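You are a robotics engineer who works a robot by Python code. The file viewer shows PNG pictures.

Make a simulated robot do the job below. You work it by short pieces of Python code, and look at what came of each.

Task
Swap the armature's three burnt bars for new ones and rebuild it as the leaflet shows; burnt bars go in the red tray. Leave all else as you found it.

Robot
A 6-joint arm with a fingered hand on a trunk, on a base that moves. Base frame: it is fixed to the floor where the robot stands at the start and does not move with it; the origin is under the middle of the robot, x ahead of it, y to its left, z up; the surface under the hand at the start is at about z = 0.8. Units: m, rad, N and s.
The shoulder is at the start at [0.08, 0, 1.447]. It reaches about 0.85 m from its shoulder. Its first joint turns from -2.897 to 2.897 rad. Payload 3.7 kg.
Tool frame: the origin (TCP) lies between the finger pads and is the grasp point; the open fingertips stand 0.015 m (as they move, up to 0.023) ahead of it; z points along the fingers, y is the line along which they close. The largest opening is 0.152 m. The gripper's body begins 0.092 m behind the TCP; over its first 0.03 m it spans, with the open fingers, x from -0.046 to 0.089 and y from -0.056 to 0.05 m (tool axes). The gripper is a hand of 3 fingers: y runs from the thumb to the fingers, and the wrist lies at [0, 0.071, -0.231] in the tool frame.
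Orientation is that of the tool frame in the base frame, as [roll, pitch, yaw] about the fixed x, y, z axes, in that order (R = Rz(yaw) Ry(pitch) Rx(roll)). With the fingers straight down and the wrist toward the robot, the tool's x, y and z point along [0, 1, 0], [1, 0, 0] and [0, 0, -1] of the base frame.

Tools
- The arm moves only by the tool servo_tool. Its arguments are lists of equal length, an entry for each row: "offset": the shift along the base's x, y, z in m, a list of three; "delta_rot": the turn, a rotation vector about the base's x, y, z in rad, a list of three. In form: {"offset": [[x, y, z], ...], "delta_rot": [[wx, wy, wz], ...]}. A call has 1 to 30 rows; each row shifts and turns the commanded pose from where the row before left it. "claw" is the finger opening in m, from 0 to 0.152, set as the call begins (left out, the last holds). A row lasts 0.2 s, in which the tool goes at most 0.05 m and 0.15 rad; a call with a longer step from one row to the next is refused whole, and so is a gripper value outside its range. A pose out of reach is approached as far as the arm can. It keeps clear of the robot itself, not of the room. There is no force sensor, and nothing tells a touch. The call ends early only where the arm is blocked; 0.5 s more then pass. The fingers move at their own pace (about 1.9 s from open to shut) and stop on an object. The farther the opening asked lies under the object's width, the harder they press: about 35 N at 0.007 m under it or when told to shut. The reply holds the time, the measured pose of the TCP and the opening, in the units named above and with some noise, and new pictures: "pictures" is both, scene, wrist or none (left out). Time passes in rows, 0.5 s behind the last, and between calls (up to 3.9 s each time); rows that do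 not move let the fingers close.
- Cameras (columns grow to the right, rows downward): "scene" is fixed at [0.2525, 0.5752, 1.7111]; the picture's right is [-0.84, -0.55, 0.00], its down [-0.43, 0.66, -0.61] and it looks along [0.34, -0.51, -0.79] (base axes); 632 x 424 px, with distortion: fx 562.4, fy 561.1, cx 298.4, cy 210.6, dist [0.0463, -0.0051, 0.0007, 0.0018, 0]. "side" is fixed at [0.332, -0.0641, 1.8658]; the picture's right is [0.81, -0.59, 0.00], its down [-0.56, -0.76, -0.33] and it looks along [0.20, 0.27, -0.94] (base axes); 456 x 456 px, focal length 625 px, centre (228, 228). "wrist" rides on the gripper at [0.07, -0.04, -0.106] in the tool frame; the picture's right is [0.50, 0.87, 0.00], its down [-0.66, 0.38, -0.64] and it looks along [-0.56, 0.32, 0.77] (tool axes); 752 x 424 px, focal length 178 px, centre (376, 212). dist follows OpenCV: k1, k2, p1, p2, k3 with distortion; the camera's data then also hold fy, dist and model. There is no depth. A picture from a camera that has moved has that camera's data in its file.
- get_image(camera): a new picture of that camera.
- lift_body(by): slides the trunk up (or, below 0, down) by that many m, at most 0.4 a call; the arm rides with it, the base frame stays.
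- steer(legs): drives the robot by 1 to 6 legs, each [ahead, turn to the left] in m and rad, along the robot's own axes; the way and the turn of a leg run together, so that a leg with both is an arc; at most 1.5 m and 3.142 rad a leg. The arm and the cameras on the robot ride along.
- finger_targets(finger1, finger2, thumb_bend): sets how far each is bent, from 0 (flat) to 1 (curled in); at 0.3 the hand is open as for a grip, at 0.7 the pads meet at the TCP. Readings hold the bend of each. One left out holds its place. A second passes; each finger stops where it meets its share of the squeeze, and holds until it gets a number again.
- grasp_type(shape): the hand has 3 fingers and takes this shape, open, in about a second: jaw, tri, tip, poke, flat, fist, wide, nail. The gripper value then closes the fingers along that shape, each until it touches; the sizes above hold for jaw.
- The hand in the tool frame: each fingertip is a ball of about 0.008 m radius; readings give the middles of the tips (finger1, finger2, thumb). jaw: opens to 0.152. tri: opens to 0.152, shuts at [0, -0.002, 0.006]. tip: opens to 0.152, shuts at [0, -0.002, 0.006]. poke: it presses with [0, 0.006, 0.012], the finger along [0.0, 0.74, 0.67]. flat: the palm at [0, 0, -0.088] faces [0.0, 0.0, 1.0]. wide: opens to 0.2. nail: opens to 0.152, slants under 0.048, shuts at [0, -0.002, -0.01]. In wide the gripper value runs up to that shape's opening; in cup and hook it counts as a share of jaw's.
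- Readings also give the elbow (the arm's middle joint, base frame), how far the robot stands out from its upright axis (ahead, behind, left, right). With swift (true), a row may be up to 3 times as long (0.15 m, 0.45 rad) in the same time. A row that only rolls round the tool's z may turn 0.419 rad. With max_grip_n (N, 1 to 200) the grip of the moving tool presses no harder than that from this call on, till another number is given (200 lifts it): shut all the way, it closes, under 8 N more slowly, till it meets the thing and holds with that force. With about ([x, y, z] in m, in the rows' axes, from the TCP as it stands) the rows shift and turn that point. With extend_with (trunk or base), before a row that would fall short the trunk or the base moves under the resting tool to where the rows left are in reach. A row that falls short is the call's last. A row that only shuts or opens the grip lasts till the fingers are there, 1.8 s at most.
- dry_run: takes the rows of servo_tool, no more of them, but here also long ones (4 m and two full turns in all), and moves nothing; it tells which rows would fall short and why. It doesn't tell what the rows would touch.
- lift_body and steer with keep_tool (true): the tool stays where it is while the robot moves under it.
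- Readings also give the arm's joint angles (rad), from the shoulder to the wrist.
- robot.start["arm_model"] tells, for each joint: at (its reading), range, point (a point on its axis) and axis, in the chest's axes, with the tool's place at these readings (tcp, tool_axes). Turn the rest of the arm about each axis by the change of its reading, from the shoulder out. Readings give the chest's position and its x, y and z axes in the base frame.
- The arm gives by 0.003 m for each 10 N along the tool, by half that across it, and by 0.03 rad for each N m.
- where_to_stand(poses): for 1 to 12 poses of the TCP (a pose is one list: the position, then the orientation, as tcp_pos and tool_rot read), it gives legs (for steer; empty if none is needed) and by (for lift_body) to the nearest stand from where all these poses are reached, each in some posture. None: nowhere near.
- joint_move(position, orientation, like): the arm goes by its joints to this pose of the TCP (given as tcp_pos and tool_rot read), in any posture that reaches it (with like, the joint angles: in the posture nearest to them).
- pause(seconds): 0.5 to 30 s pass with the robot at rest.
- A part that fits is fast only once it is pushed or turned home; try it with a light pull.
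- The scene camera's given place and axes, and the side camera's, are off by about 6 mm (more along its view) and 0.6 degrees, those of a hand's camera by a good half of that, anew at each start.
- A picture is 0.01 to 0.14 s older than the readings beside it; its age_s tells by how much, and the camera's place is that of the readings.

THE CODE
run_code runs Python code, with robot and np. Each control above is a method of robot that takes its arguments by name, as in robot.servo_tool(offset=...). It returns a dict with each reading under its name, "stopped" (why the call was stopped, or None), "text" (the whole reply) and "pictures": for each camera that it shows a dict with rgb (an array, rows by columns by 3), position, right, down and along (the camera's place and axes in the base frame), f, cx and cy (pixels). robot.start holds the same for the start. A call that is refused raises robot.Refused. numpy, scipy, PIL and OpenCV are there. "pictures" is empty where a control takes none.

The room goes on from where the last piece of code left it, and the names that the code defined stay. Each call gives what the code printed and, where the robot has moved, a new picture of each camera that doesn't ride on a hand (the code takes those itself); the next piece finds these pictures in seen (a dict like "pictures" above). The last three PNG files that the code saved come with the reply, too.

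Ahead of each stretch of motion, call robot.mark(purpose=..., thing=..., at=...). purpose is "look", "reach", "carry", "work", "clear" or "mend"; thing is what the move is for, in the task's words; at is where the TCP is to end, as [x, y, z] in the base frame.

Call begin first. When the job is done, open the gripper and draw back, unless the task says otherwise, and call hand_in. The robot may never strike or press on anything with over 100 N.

Request:
begin()

```text
The code runs in /workdir/runs/start0.
clock: 0.0
tcp_pos: [0.5106, -0.1544, 0.9226]
tool_rot: [-3.14, 0.0, 1.57]
opening: 0.1518
shape: jaw
bend: [0.3, 0.3, 0.3]
fingertips: [[0.0724, 0.0423, 0.0066], [-0.073, 0.0422, 0.0056], [-0.0004, -0.0835, 0.0062]]
joint angles: [0.3, 0.843, 0.0, 0.499, -0.211, -2.011, -0.323]
elbow: [0.344, -0.08, 1.2461]
trunk travel left (down, up): [-0.808, 0.032]
robot x, y, heading: [-0.0016, -0.0038, 0.003]
stands out: [0.64, 0.268, 0.304, 0.304]
chest position: [0.0006, -0.0, 1.4471]
chest axes: [[1.0, 0.0, 0.0], [0.0, 1.0, 0.0001], [0.0, -0.0001, 1.0]]
at 0 s; pictures: scene, side
```

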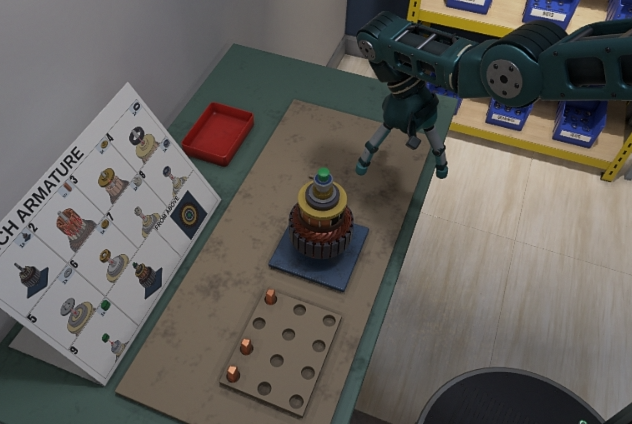

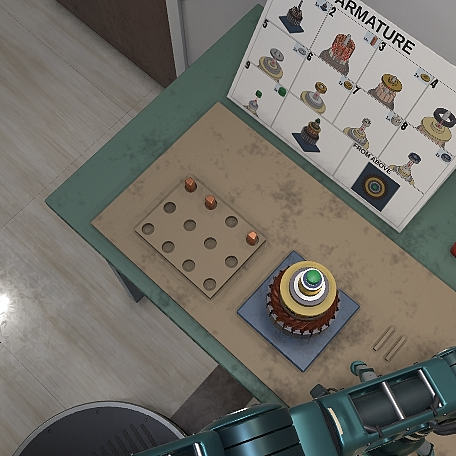

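```python
import numpy as np, cv2
from PIL import Image
print(robot.start.keys())
print(robot.start['text'] if 'text' in robot.start else '')
for k,v in robot.start['pictures'].items():
    print(k,{a:(b if a!='rgb' else b.shape) for a,b in v.items()})
print(robot.start['arm_model'])
def save(img,name,crop=None,s=1):
    if crop is not None:
        x0,y0,x1,y1=crop; img=img[y0:y1,x0:x1]
    im=cv2.resize(img,None,fx=s,fy=s,interpolation=cv2.INTER_CUBIC)
    Image.fromarray(im).save(name)
w=robot.get_image(camera='wrist')
print(w.keys())
print({a:(b if a!='rgb' else b.shape) for a,b in w['pictures']['wrist'].items()})
save(w['pictures']['wrist']['rgb'],'w.png',s=2)
save(robot.start['pictures']['scene']['rgb'],'a.png',(0,70,240,400),4)
save(robot.start['pictures']['side']['rgb'],'b.png',(220,0,456,240),5)
```

```text
dict_keys(['stopped', 'text', 'clock', 'tcp_pos', 'tool_rot', 'opening', 'shape', 'bend', 'fingertips', 'joint angles', 'elbow', 'trunk travel left (down, up)', 'robot x, y, heading', 'stands out', 'chest position', 'chest axes', 'pictures', 'arm_model'])
clock: 0.0
tcp_pos: [0.5106, -0.1544, 0.9226]
tool_rot: [-3.14, 0.0, 1.57]
opening: 0.1518
shape: jaw
bend: [0.3, 0.3, 0.3]
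fingertips: [[0.0724, 0.0423, 0.0066], [-0.073, 0.0422, 0.0056], [-0.0004, -0.0835, 0.0062]]
joint angles: [0.3, 0.843, 0.0, 0.499, -0.211, -2.011, -0.323]
elbow: [0.344, -0.08, 1.2461]
trunk travel left (down, up): [-0.808, 0.032]
robot x, y, heading: [-0.0016, -0.0038, 0.003]
stands out: [0.64, 0.268, 0.304, 0.304]
chest position: [0.0006, -0.0, 1.4471]
chest axes: [[1.0, 0.0, 0.0], [0.0, 1.0, 0.0001], [0.0, -0.0001, 1.0]]
scene {'position': array([0.2525, 0.5752, 1.7111]), 'right': array([-0.8361, -0.5486,  0.    ]), 'down': array([-0.4341,  0.6616, -0.6114]), 'along': array([ 0.3354, -0.5111, -0.7914]), 'f': 562.4, 'cx': 298.4, 'cy': 210.6, 'fy': 561.1, 'dist': array([ 0.0463, -0.0051,  0.0007,  0.0018,  0.    ]), 'model': 'radial', 'age_s': 0.053, 'rgb': (424, 632, 3)}
wrist {'position': array([ 0.4707, -0.0846,  1.0287]), 'right': array([0.8664, 0.4995, 0.0009]), 'down': array([ 0.3812, -0.6626,  0.6447]), 'along': array([ 0.3226, -0.5583, -0.7644]), 'f': 178.1, 'cx': 376.0, 'cy': 212.0, 'age_s': 0.051, 'rgb': (424, 752, 3)}
side {'position': array([ 0.332 , -0.0641,  1.8658]), 'right': array([ 0.8079, -0.5893,  0.    ]), 'down': array([-0.5555, -0.7617, -0.3336]), 'along': array([ 0.1966,  0.2695, -0.9427]), 'f': 624.7, 'cx': 228.0, 'cy': 228.0, 'age_s': 0.054, 'rgb': (456, 456, 3)}
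{'at': [0.29967, 0.84317, 0.0, 0.49969, -0.21136, -2.0101, -0.32341], 'range': [[-2.86234, 2.86234], [-1.15192, 2.16421], [0.0, 0.0], [0.03491, 2.56563], [-2.86234, 2.86234], [-2.00713, 0.95993], [-3.00197, 3.00197]], 'point': [[0.0799, 0.0001, 0.0983], [0.0799, 0.0001, 0.0001], [0.153, -0.0225, -0.068], [0.3457, -0.0821, -0.2007], [0.4161, -0.1038, -0.2538], [0.5818, -0.155, -0.294], [0.5368, -0.155, -0.3476]], 'axis': [[0.0, -0.0001, -1.0], [-0.2953, -0.9554, 0.0], [0.0, 0.0, 0.0], [-0.2953, -0.9554, 0.0], [0.9307, -0.2876, -0.2258], [-0.2434, -0.9481, 0.2044], [-0.6427, -0.0001, -0.7661]], 'slides': [False, False, False, False, False, False, False], 'tcp': [0.5111, -0.155, -0.5245], 'tool_axes': [[-0.0001, 1.0, 0.0], [1.0, 0.0001, 0.0001], [0.0001, 0.0, -1.0]]}
dict_keys(['stopped', 'text', 'taken', 'pictures'])
{'position': array([ 0.4707, -0.0846,  1.0287]), 'right': array([0.8664, 0.4995, 0.0009]), 'down': array([ 0.3812, -0.6626,  0.6447]), 'along': array([ 0.3226, -0.5583, -0.7644]), 'f': 178.1, 'cx': 376.0, 'cy': 212.0, 'age_s': 0.051, 'rgb': (424, 752, 3)}
at 0 s; pictures: w.png, a.png, b.png
```

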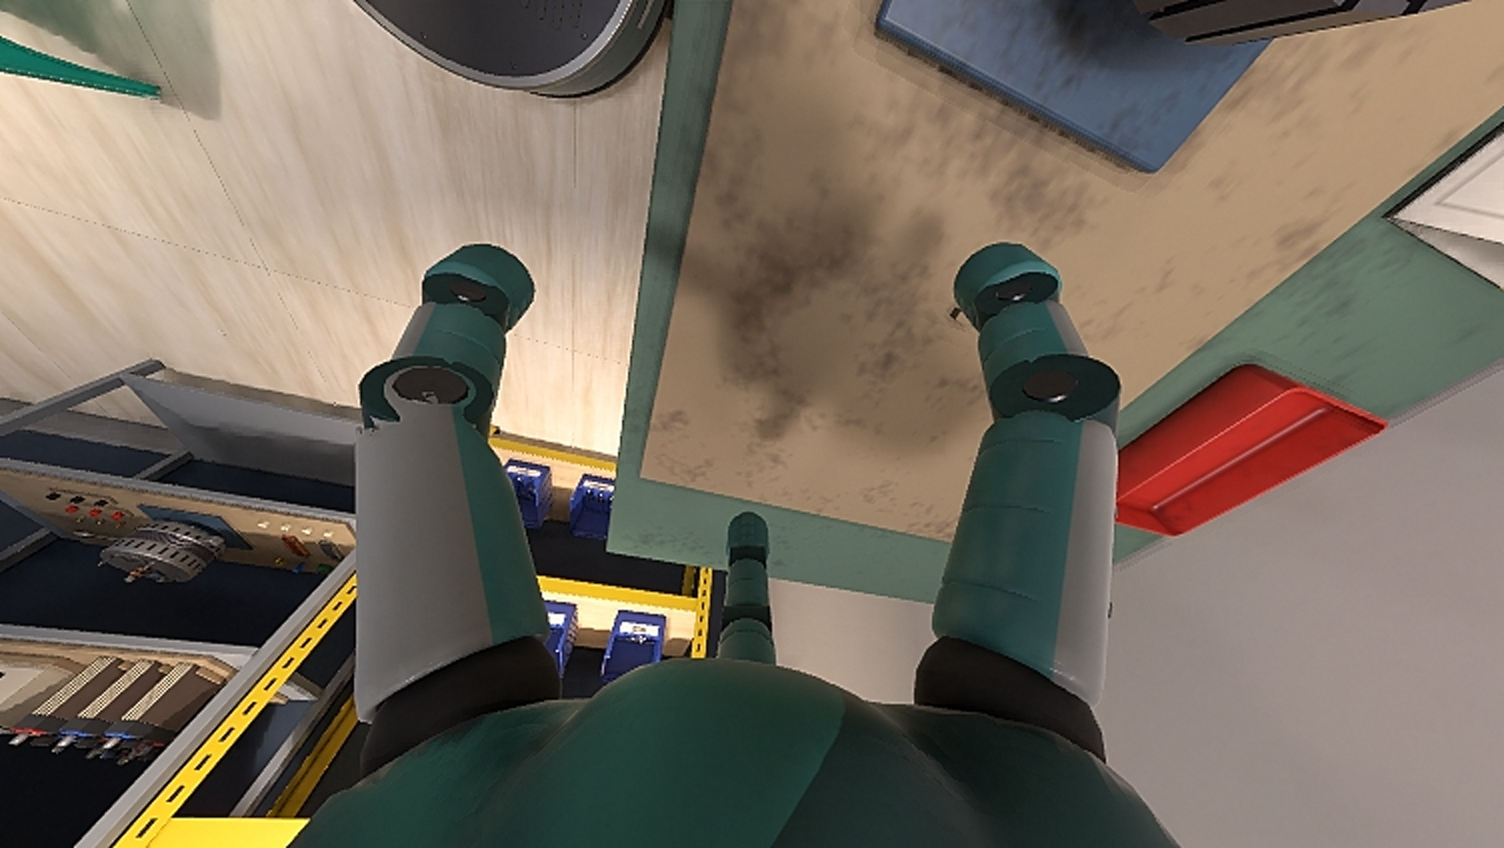

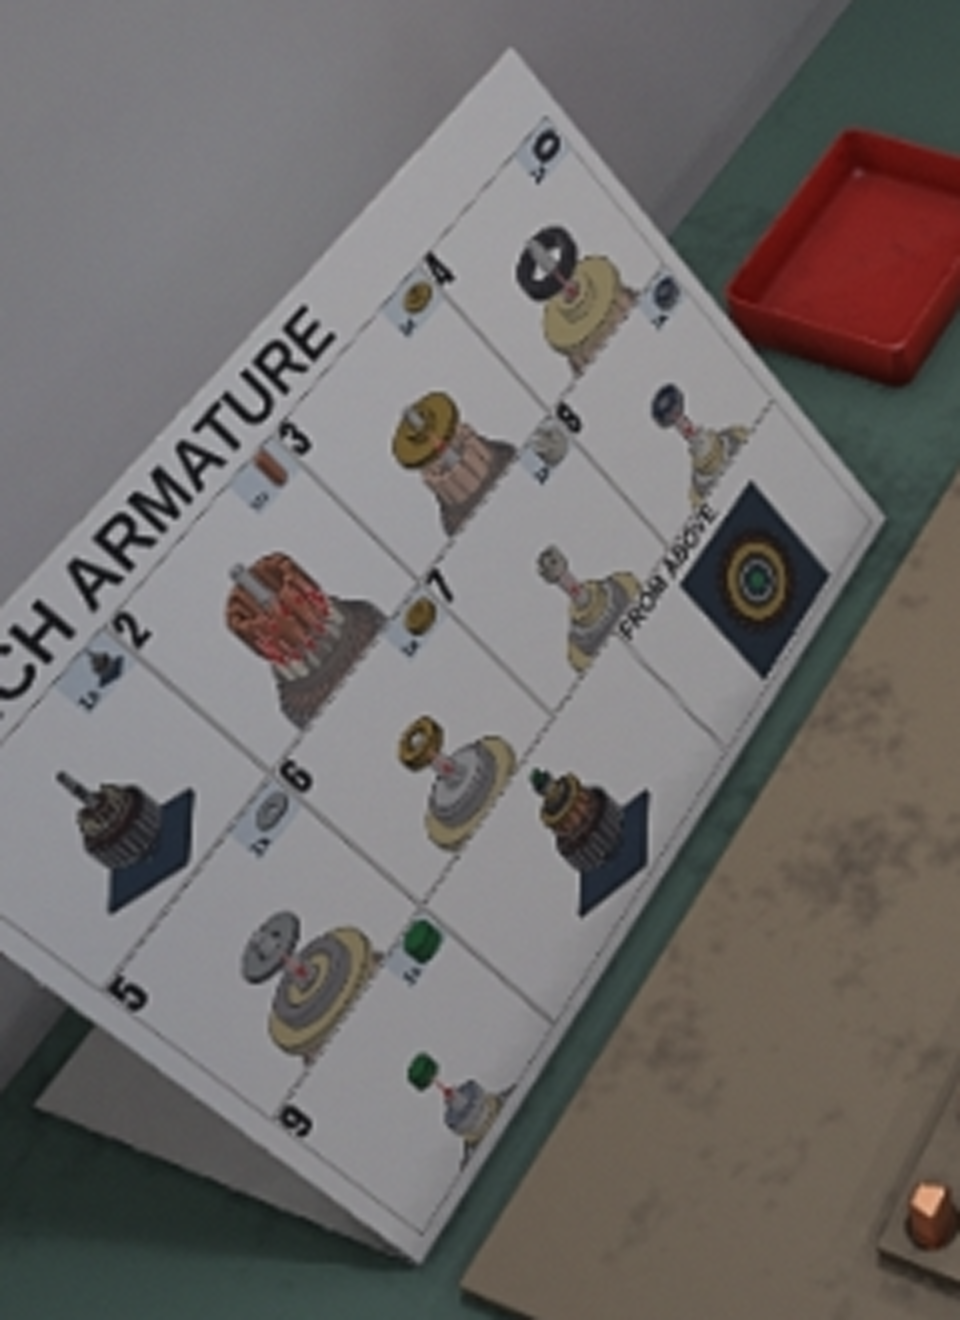

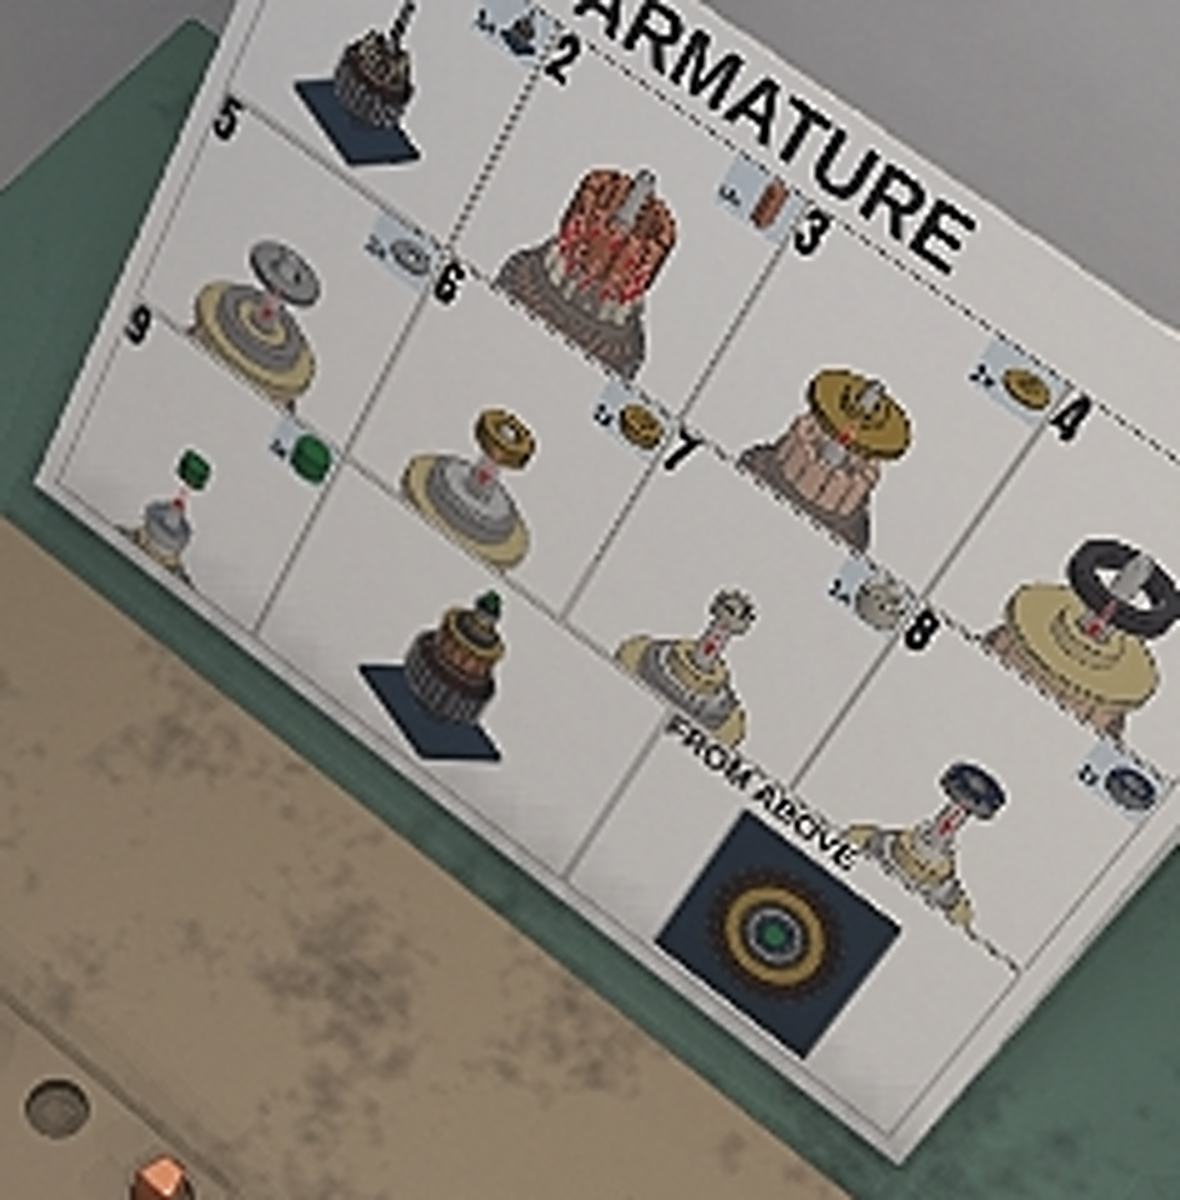

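```python
def avg(cam,n=8):
    ims=[];p=None
    for i in range(n):
        p=robot.get_image(camera=cam)['pictures'][cam]; ims.append(p['rgb'].astype(np.float32))
    p=dict(p); p['rgb']=np.clip(np.mean(ims,0)+.5,0,255).astype(np.uint8); p['f32']=np.mean(ims,0)
    return p
S0=avg('scene',10); D0=avg('side',10)
def save(img,name,crop=None,s=1,g=1.0):
    if crop is not None:
        x0,y0,x1,y1=crop; img=img[y0:y1,x0:x1]
    im=cv2.resize(img.astype(np.float32),None,fx=s,fy=s,interpolation=cv2.INTER_LANCZOS4)
    im=255*(np.clip(im,0,255)/255)**g
    Image.fromarray(im.astype(np.uint8)).save(name)
save(S0['f32'],'a.png',(260,150,380,300),8,.75)
save(D0['f32'],'b.png',(230,235,420,385),7,.75)
save(S0['f32'],'c.png',(210,275,350,424),8,.75)
```

```text
at 0 s; pictures: a.png, b.png, c.png
```

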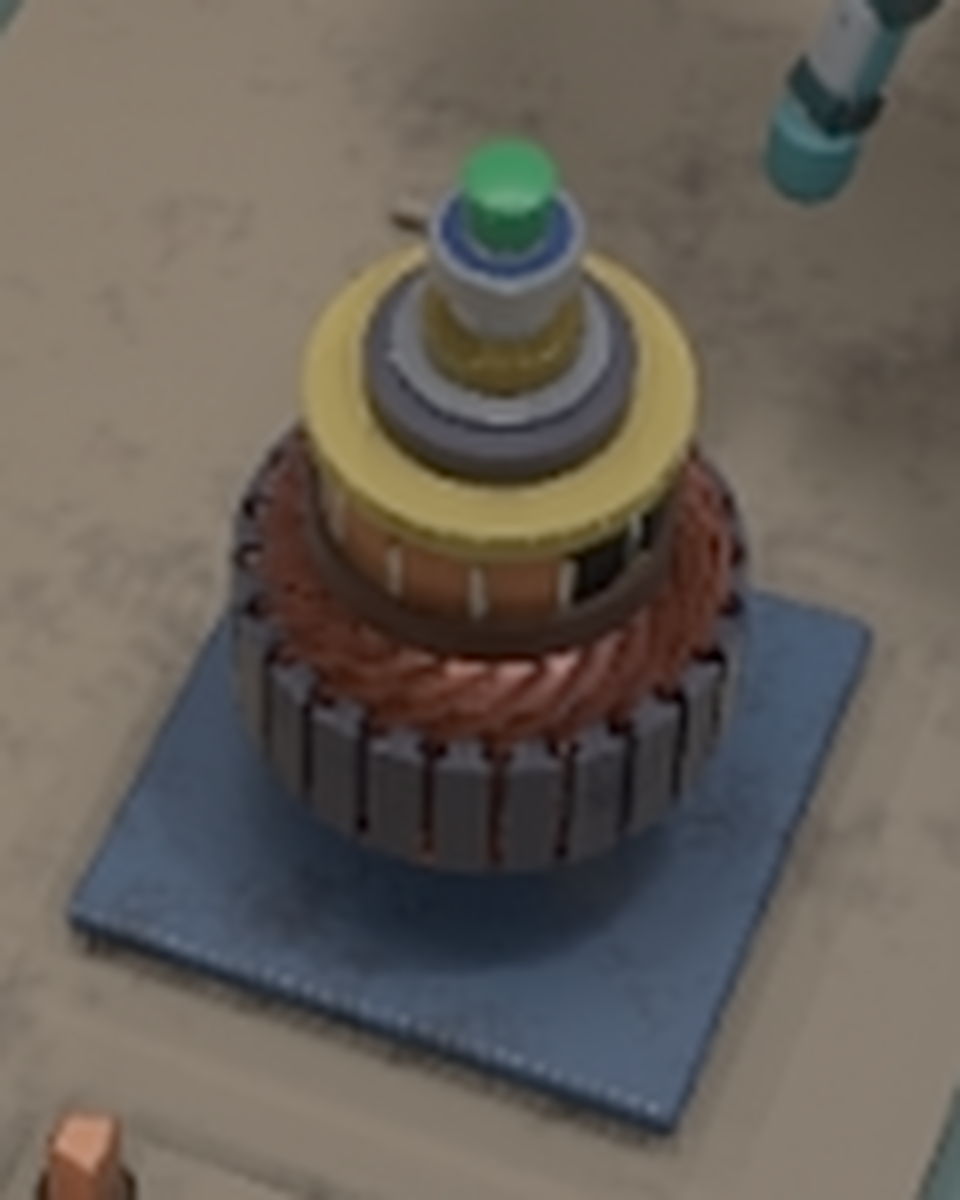

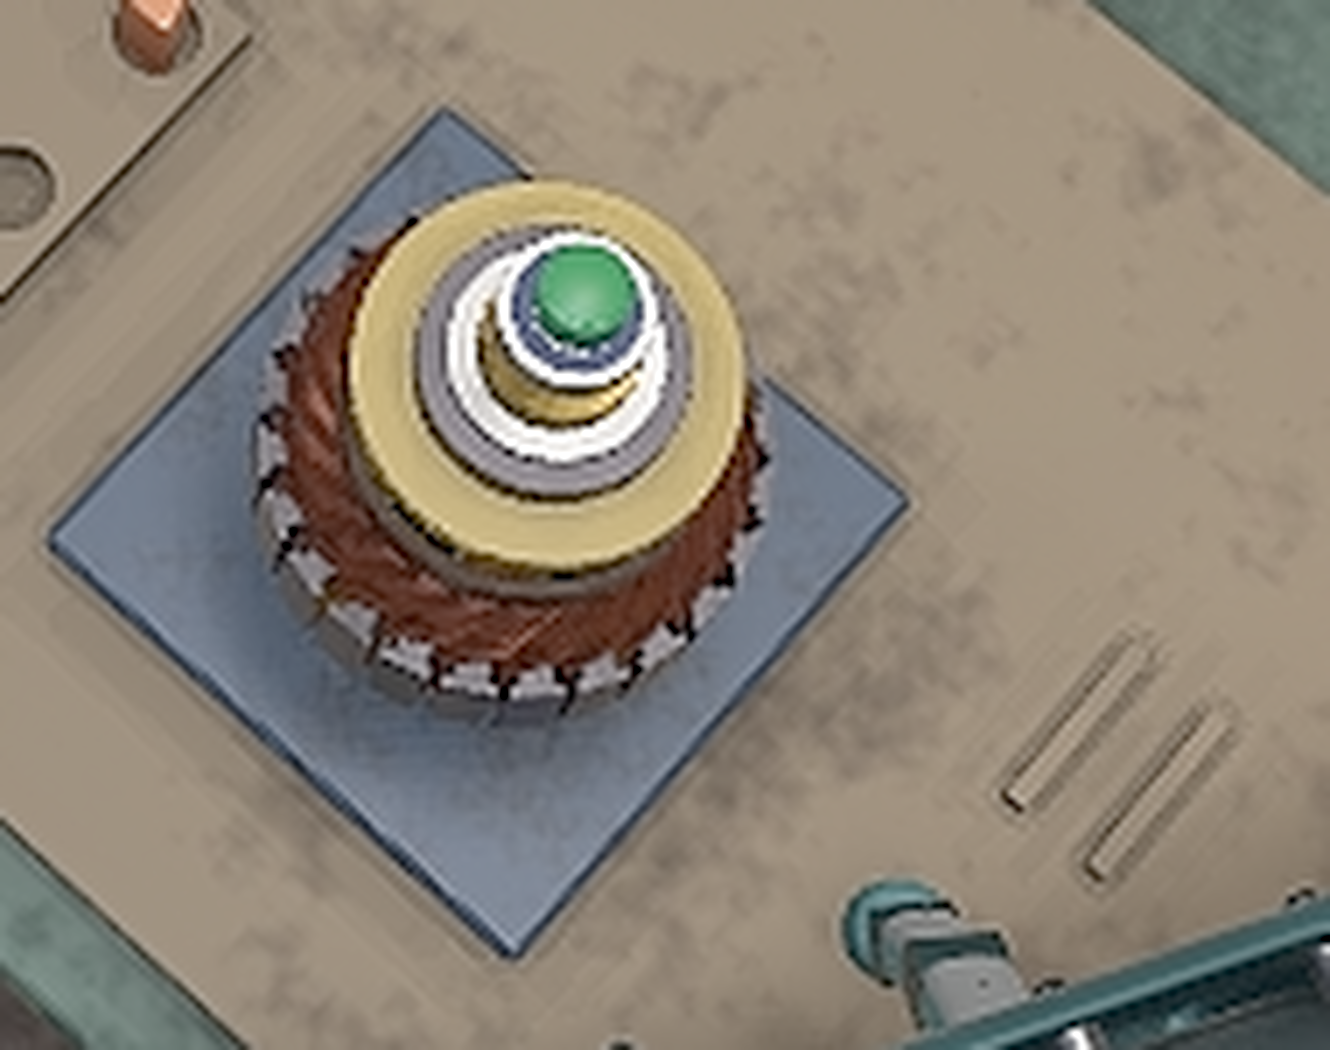

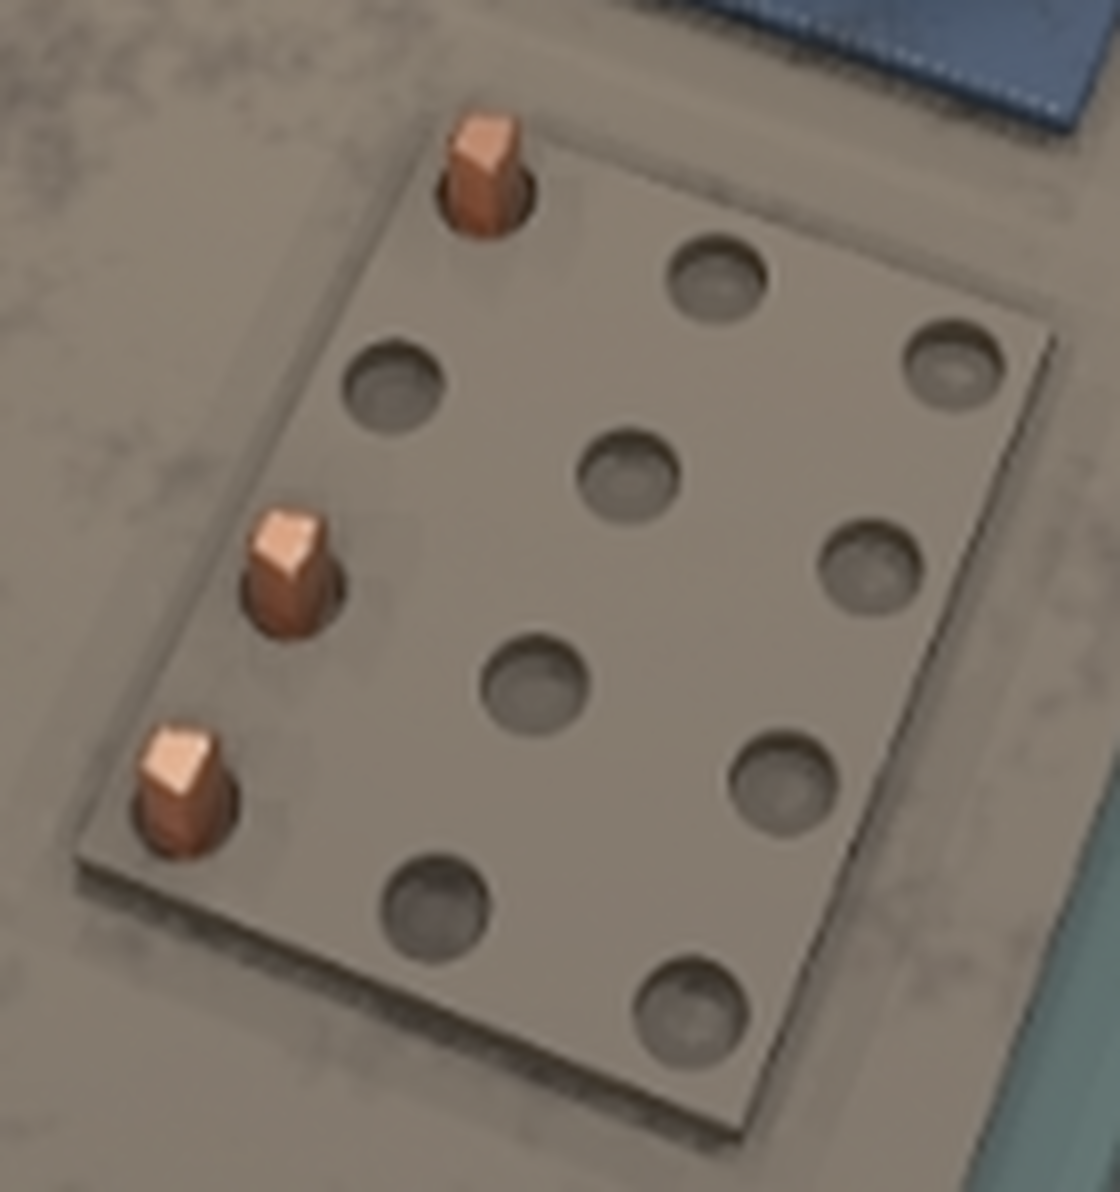

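```python
def ray(p,u,v):
    if 'dist' in p and p.get('dist') is not None:
        K=np.array([[p['f'],0,p['cx']],[0,p.get('fy',p['f']),p['cy']],[0,0,1]])
        x,y=cv2.undistortPoints(np.array([[[u,v]]],float),K,np.array(p['dist'],float))[0,0]
    else: x,y=(u-p['cx'])/p['f'],(v-p['cy'])/p['f']
    d=p['right']*x+p['down']*y+p['along']; return np.array(p['position'],float),d/np.linalg.norm(d)
def proj(p,X):
    X=np.asarray(X,float); d=X-p['position']
    z=d@p['along']; x=d@p['right']/z; y=d@p['down']/z
    if p.get('dist') is not None:
        k1,k2,p1,p2,k3=p['dist']; r2=x*x+y*y; k=1+k1*r2+k2*r2**2+k3*r2**3
        x,y=x*k+2*p1*x*y+p2*(r2+2*x*x), y*k+p1*(r2+2*y*y)+2*p2*x*y
    return np.stack([p['f']*x+p['cx'],p.get('fy',p['f'])*y+p['cy']],-1)
def onz(p,u,v,z):
    o,d=ray(p,u,v); return o+d*(z-o[2])/d[2]
def tri(*obs):
    A=np.zeros((3,3));b=np.zeros(3);R=[ray(*o) for o in obs]
    for o,d in R:
        M=np.eye(3)-np.outer(d,d);A+=M;b+=M@o
    X=np.linalg.solve(A,b)
    return X,[np.linalg.norm(np.cross(X-o,d)) for o,d in R]
np.set_printoptions(precision=4,suppress=True,linewidth=160)
def cs(u,v,x0,y0,s): return (x0+(u+.5)/s-.5, y0+(v+.5)/s-.5)
A=lambda u,v:cs(u,v,260,150,8); B=lambda u,v:cs(u,v,230,235,7); C=lambda u,v:cs(u,v,210,275,8)
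for n,a,b in [('cap',A(510,176),B(587,290)),('plate far-left',A(70,912),B(445,108)),('plate near-left',A(675,1118),B(50,540)),('plate near-right',A(872,627),B(513,950)),('yellow',A(502,385),B(550,372)),('bar1',C(488,140),(252.5,236)),('bar2',C(288,537),(210.5,199)),('bar3',C(180,757),(190,181)),('hole',C(691,1012),(148,229))]:
    print(n,tri((S0,*a),(D0,*b)))
# leaflet
def rect(p,src,W=1400,H=1050):
    M=cv2.getPerspectiveTransform(np.float32(src),np.float32([[0,0],[W,0],[W,H],[0,H]]))
    return cv2.warpPerspective(p['f32'],M,(W,H),flags=cv2.INTER_LANCZOS4)
Lc=[tri((S0,*a),(D0,*b))[0] for a,b in [((105.5,386),(227,97)),((221.5,199.5),(399.5,233))]]
print(Lc)
ex=(Lc[1]-Lc[0]);W=np.linalg.norm(ex);ex/=W
o,d=ray(S0,127.5,81.5); t=((Lc[1]-o)@ex)/(d@ex); top=o+t*d; print(top)
ey=top-Lc[1]
cor=[Lc[0]+ey,top,Lc[1],Lc[0]]
for nm,p in (('a.png',S0),('b.png',D0)):
    save(rect(p,proj(p,cor)),nm,g=.8)
```

```text
cap (array([0.5554, 0.0473, 1.0314]), [np.float64(0.004360735856486771), np.float64(0.004360735856486545)])
plate far-left (array([0.6144, 0.1339, 0.8173]), [np.float64(0.004570722872596735), np.float64(0.004570722872596667)])
plate near-left (array([0.4686, 0.1041, 0.8176]), [np.float64(0.005061300241223739), np.float64(0.0050613002412236196)])
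plate near-right (array([ 0.4976, -0.0389,  0.8208]), [np.float64(0.005596958342239307), np.float64(0.005596958342239182)])
yellow (array([0.5555, 0.0469, 0.9641]), [np.float64(0.0050222316135502465), np.float64(0.0050222316135502335)])
bar1 (array([0.5675, 0.1913, 0.8399]), [np.float64(0.004104187685538312), np.float64(0.004104187685538477)])
bar2 (array([0.5487, 0.2904, 0.8397]), [np.float64(0.004276660004850158), np.float64(0.004276660004850201)])
bar3 (array([0.539 , 0.3401, 0.8398]), [np.float64(0.004565282991527115), np.float64(0.004565282991527181)])
hole (array([0.4305, 0.3188, 0.8128]), [np.float64(0.004484730681325871), np.float64(0.004484730681325904)])
[array([0.7118, 0.4638, 0.7917]), array([0.794 , 0.0494, 0.7993])]
[0.9352 0.0823 1.0646]
at 0 s; pictures: a.png, b.png
```

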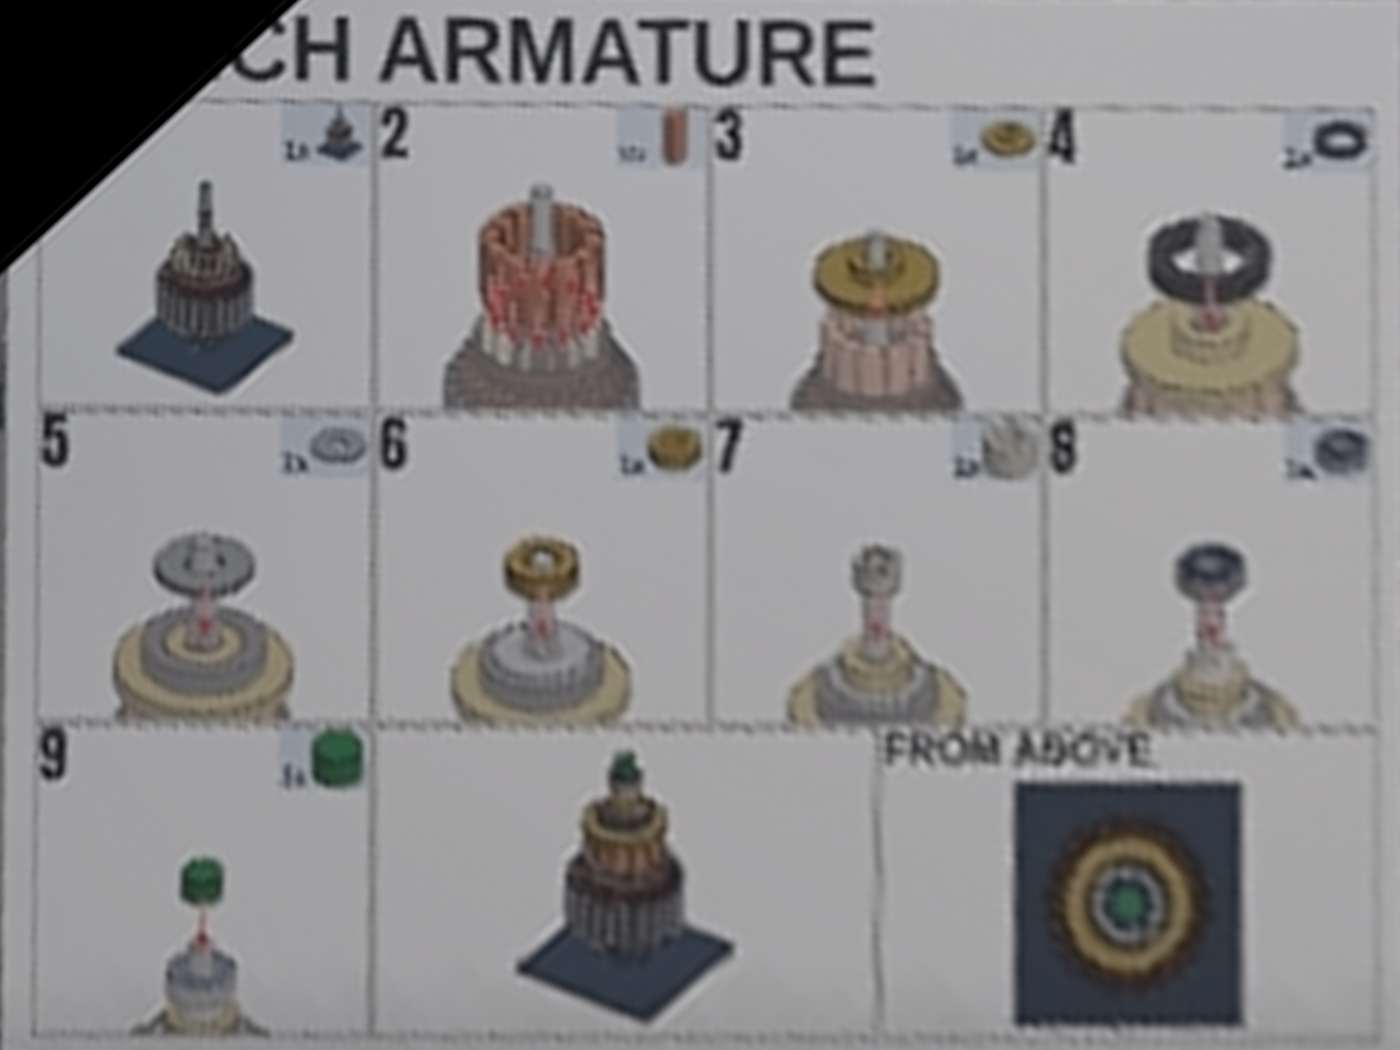

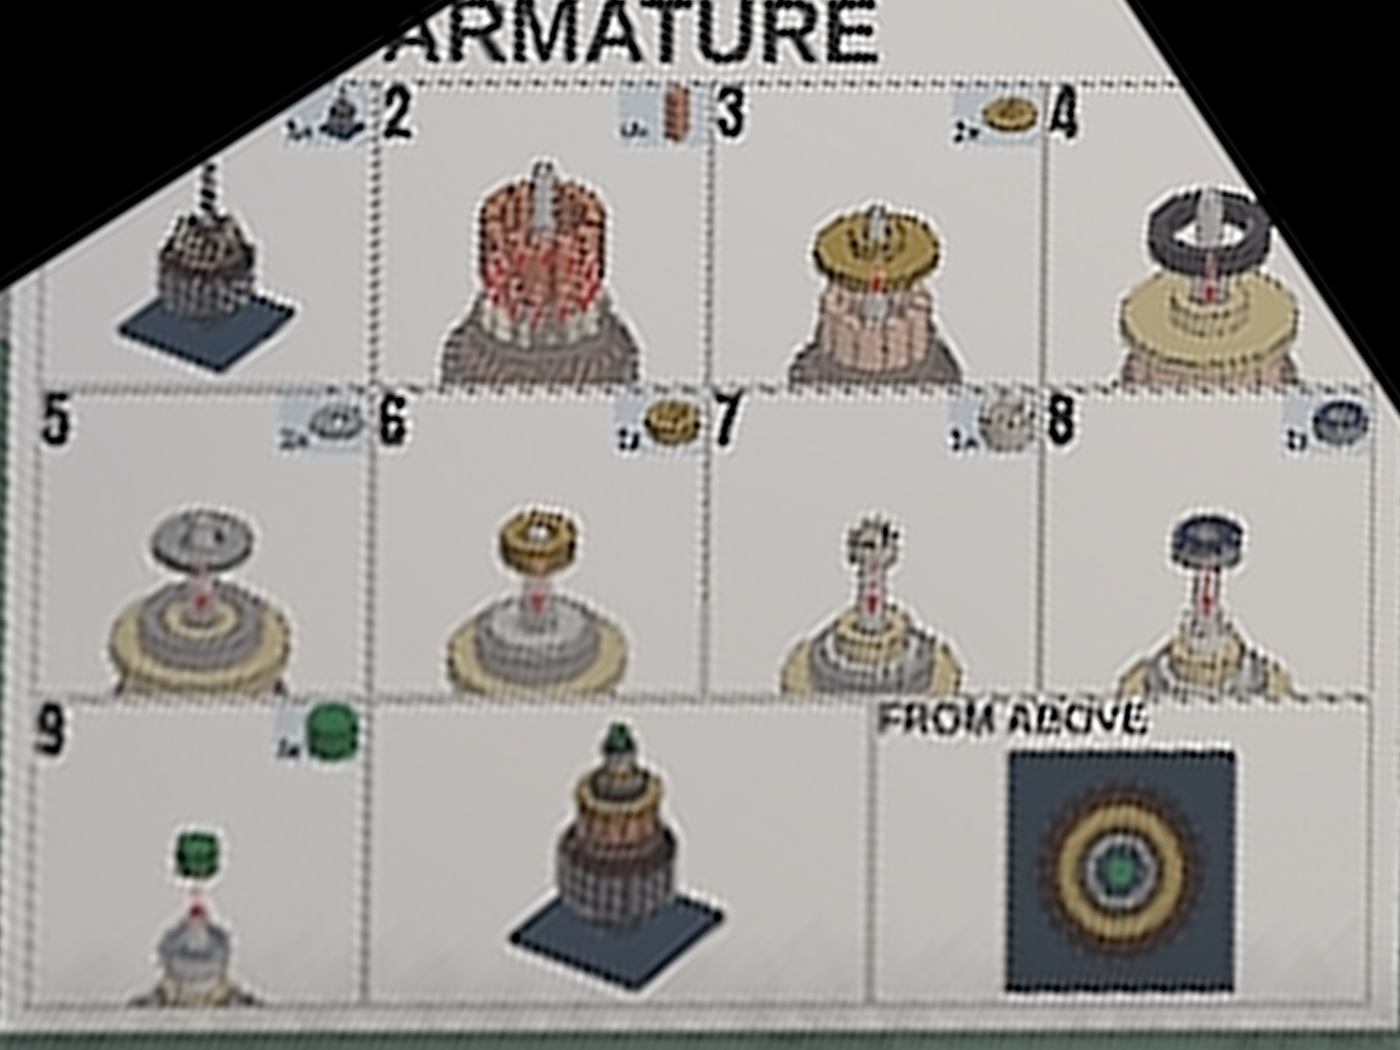

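```python
from scipy.spatial.transform import Rotation as Rot
W0=avg('wrist',6)
st=robot.start
def Rof(r): return Rot.from_euler('xyz',r['tool_rot']).as_matrix()
def tipsW(r): return np.array(r['tcp_pos'])+np.array(r['fingertips'])@Rof(r).T
def draw(p,name,crop,s,pts=(),g=.75,lines=()):
    x0,y0,x1,y1=crop; img=p.get('f32',p['rgb'])[y0:y1,x0:x1]
    im=cv2.resize(img.astype(np.float32),None,fx=s,fy=s,interpolation=cv2.INTER_LANCZOS4)
    im=np.ascontiguousarray((255*(np.clip(im,0,255)/255)**g).astype(np.uint8))
    T=lambda X:((proj(p,X)-[x0,y0]+.5)*s-.5)
    for X in pts:
        u,v=T(X); cv2.drawMarker(im,(int(round(u)),int(round(v))),(255,0,255),cv2.MARKER_CROSS,12,1)
    for L in lines:
        cv2.polylines(im,[np.round(T(L)*16).astype(np.int32)],False,(0,255,255),1,cv2.LINE_AA,4)
    if name: Image.fromarray(im).save(name)
    return im
draw(S0,'a.png',(340,60,470,190),9,tipsW(st))
draw(D0,'b.png',(290,340,456,456),8,tipsW(st))
draw(W0,'w.png',(150,90,600,424),3,tipsW(st))
print(tipsW(st))
```

```text
[[ 0.5529 -0.082   0.9159]
 [ 0.5527 -0.2274  0.9169]
 [ 0.4271 -0.1547  0.9165]]
at 0 s; pictures: a.png, b.png, w.png
```

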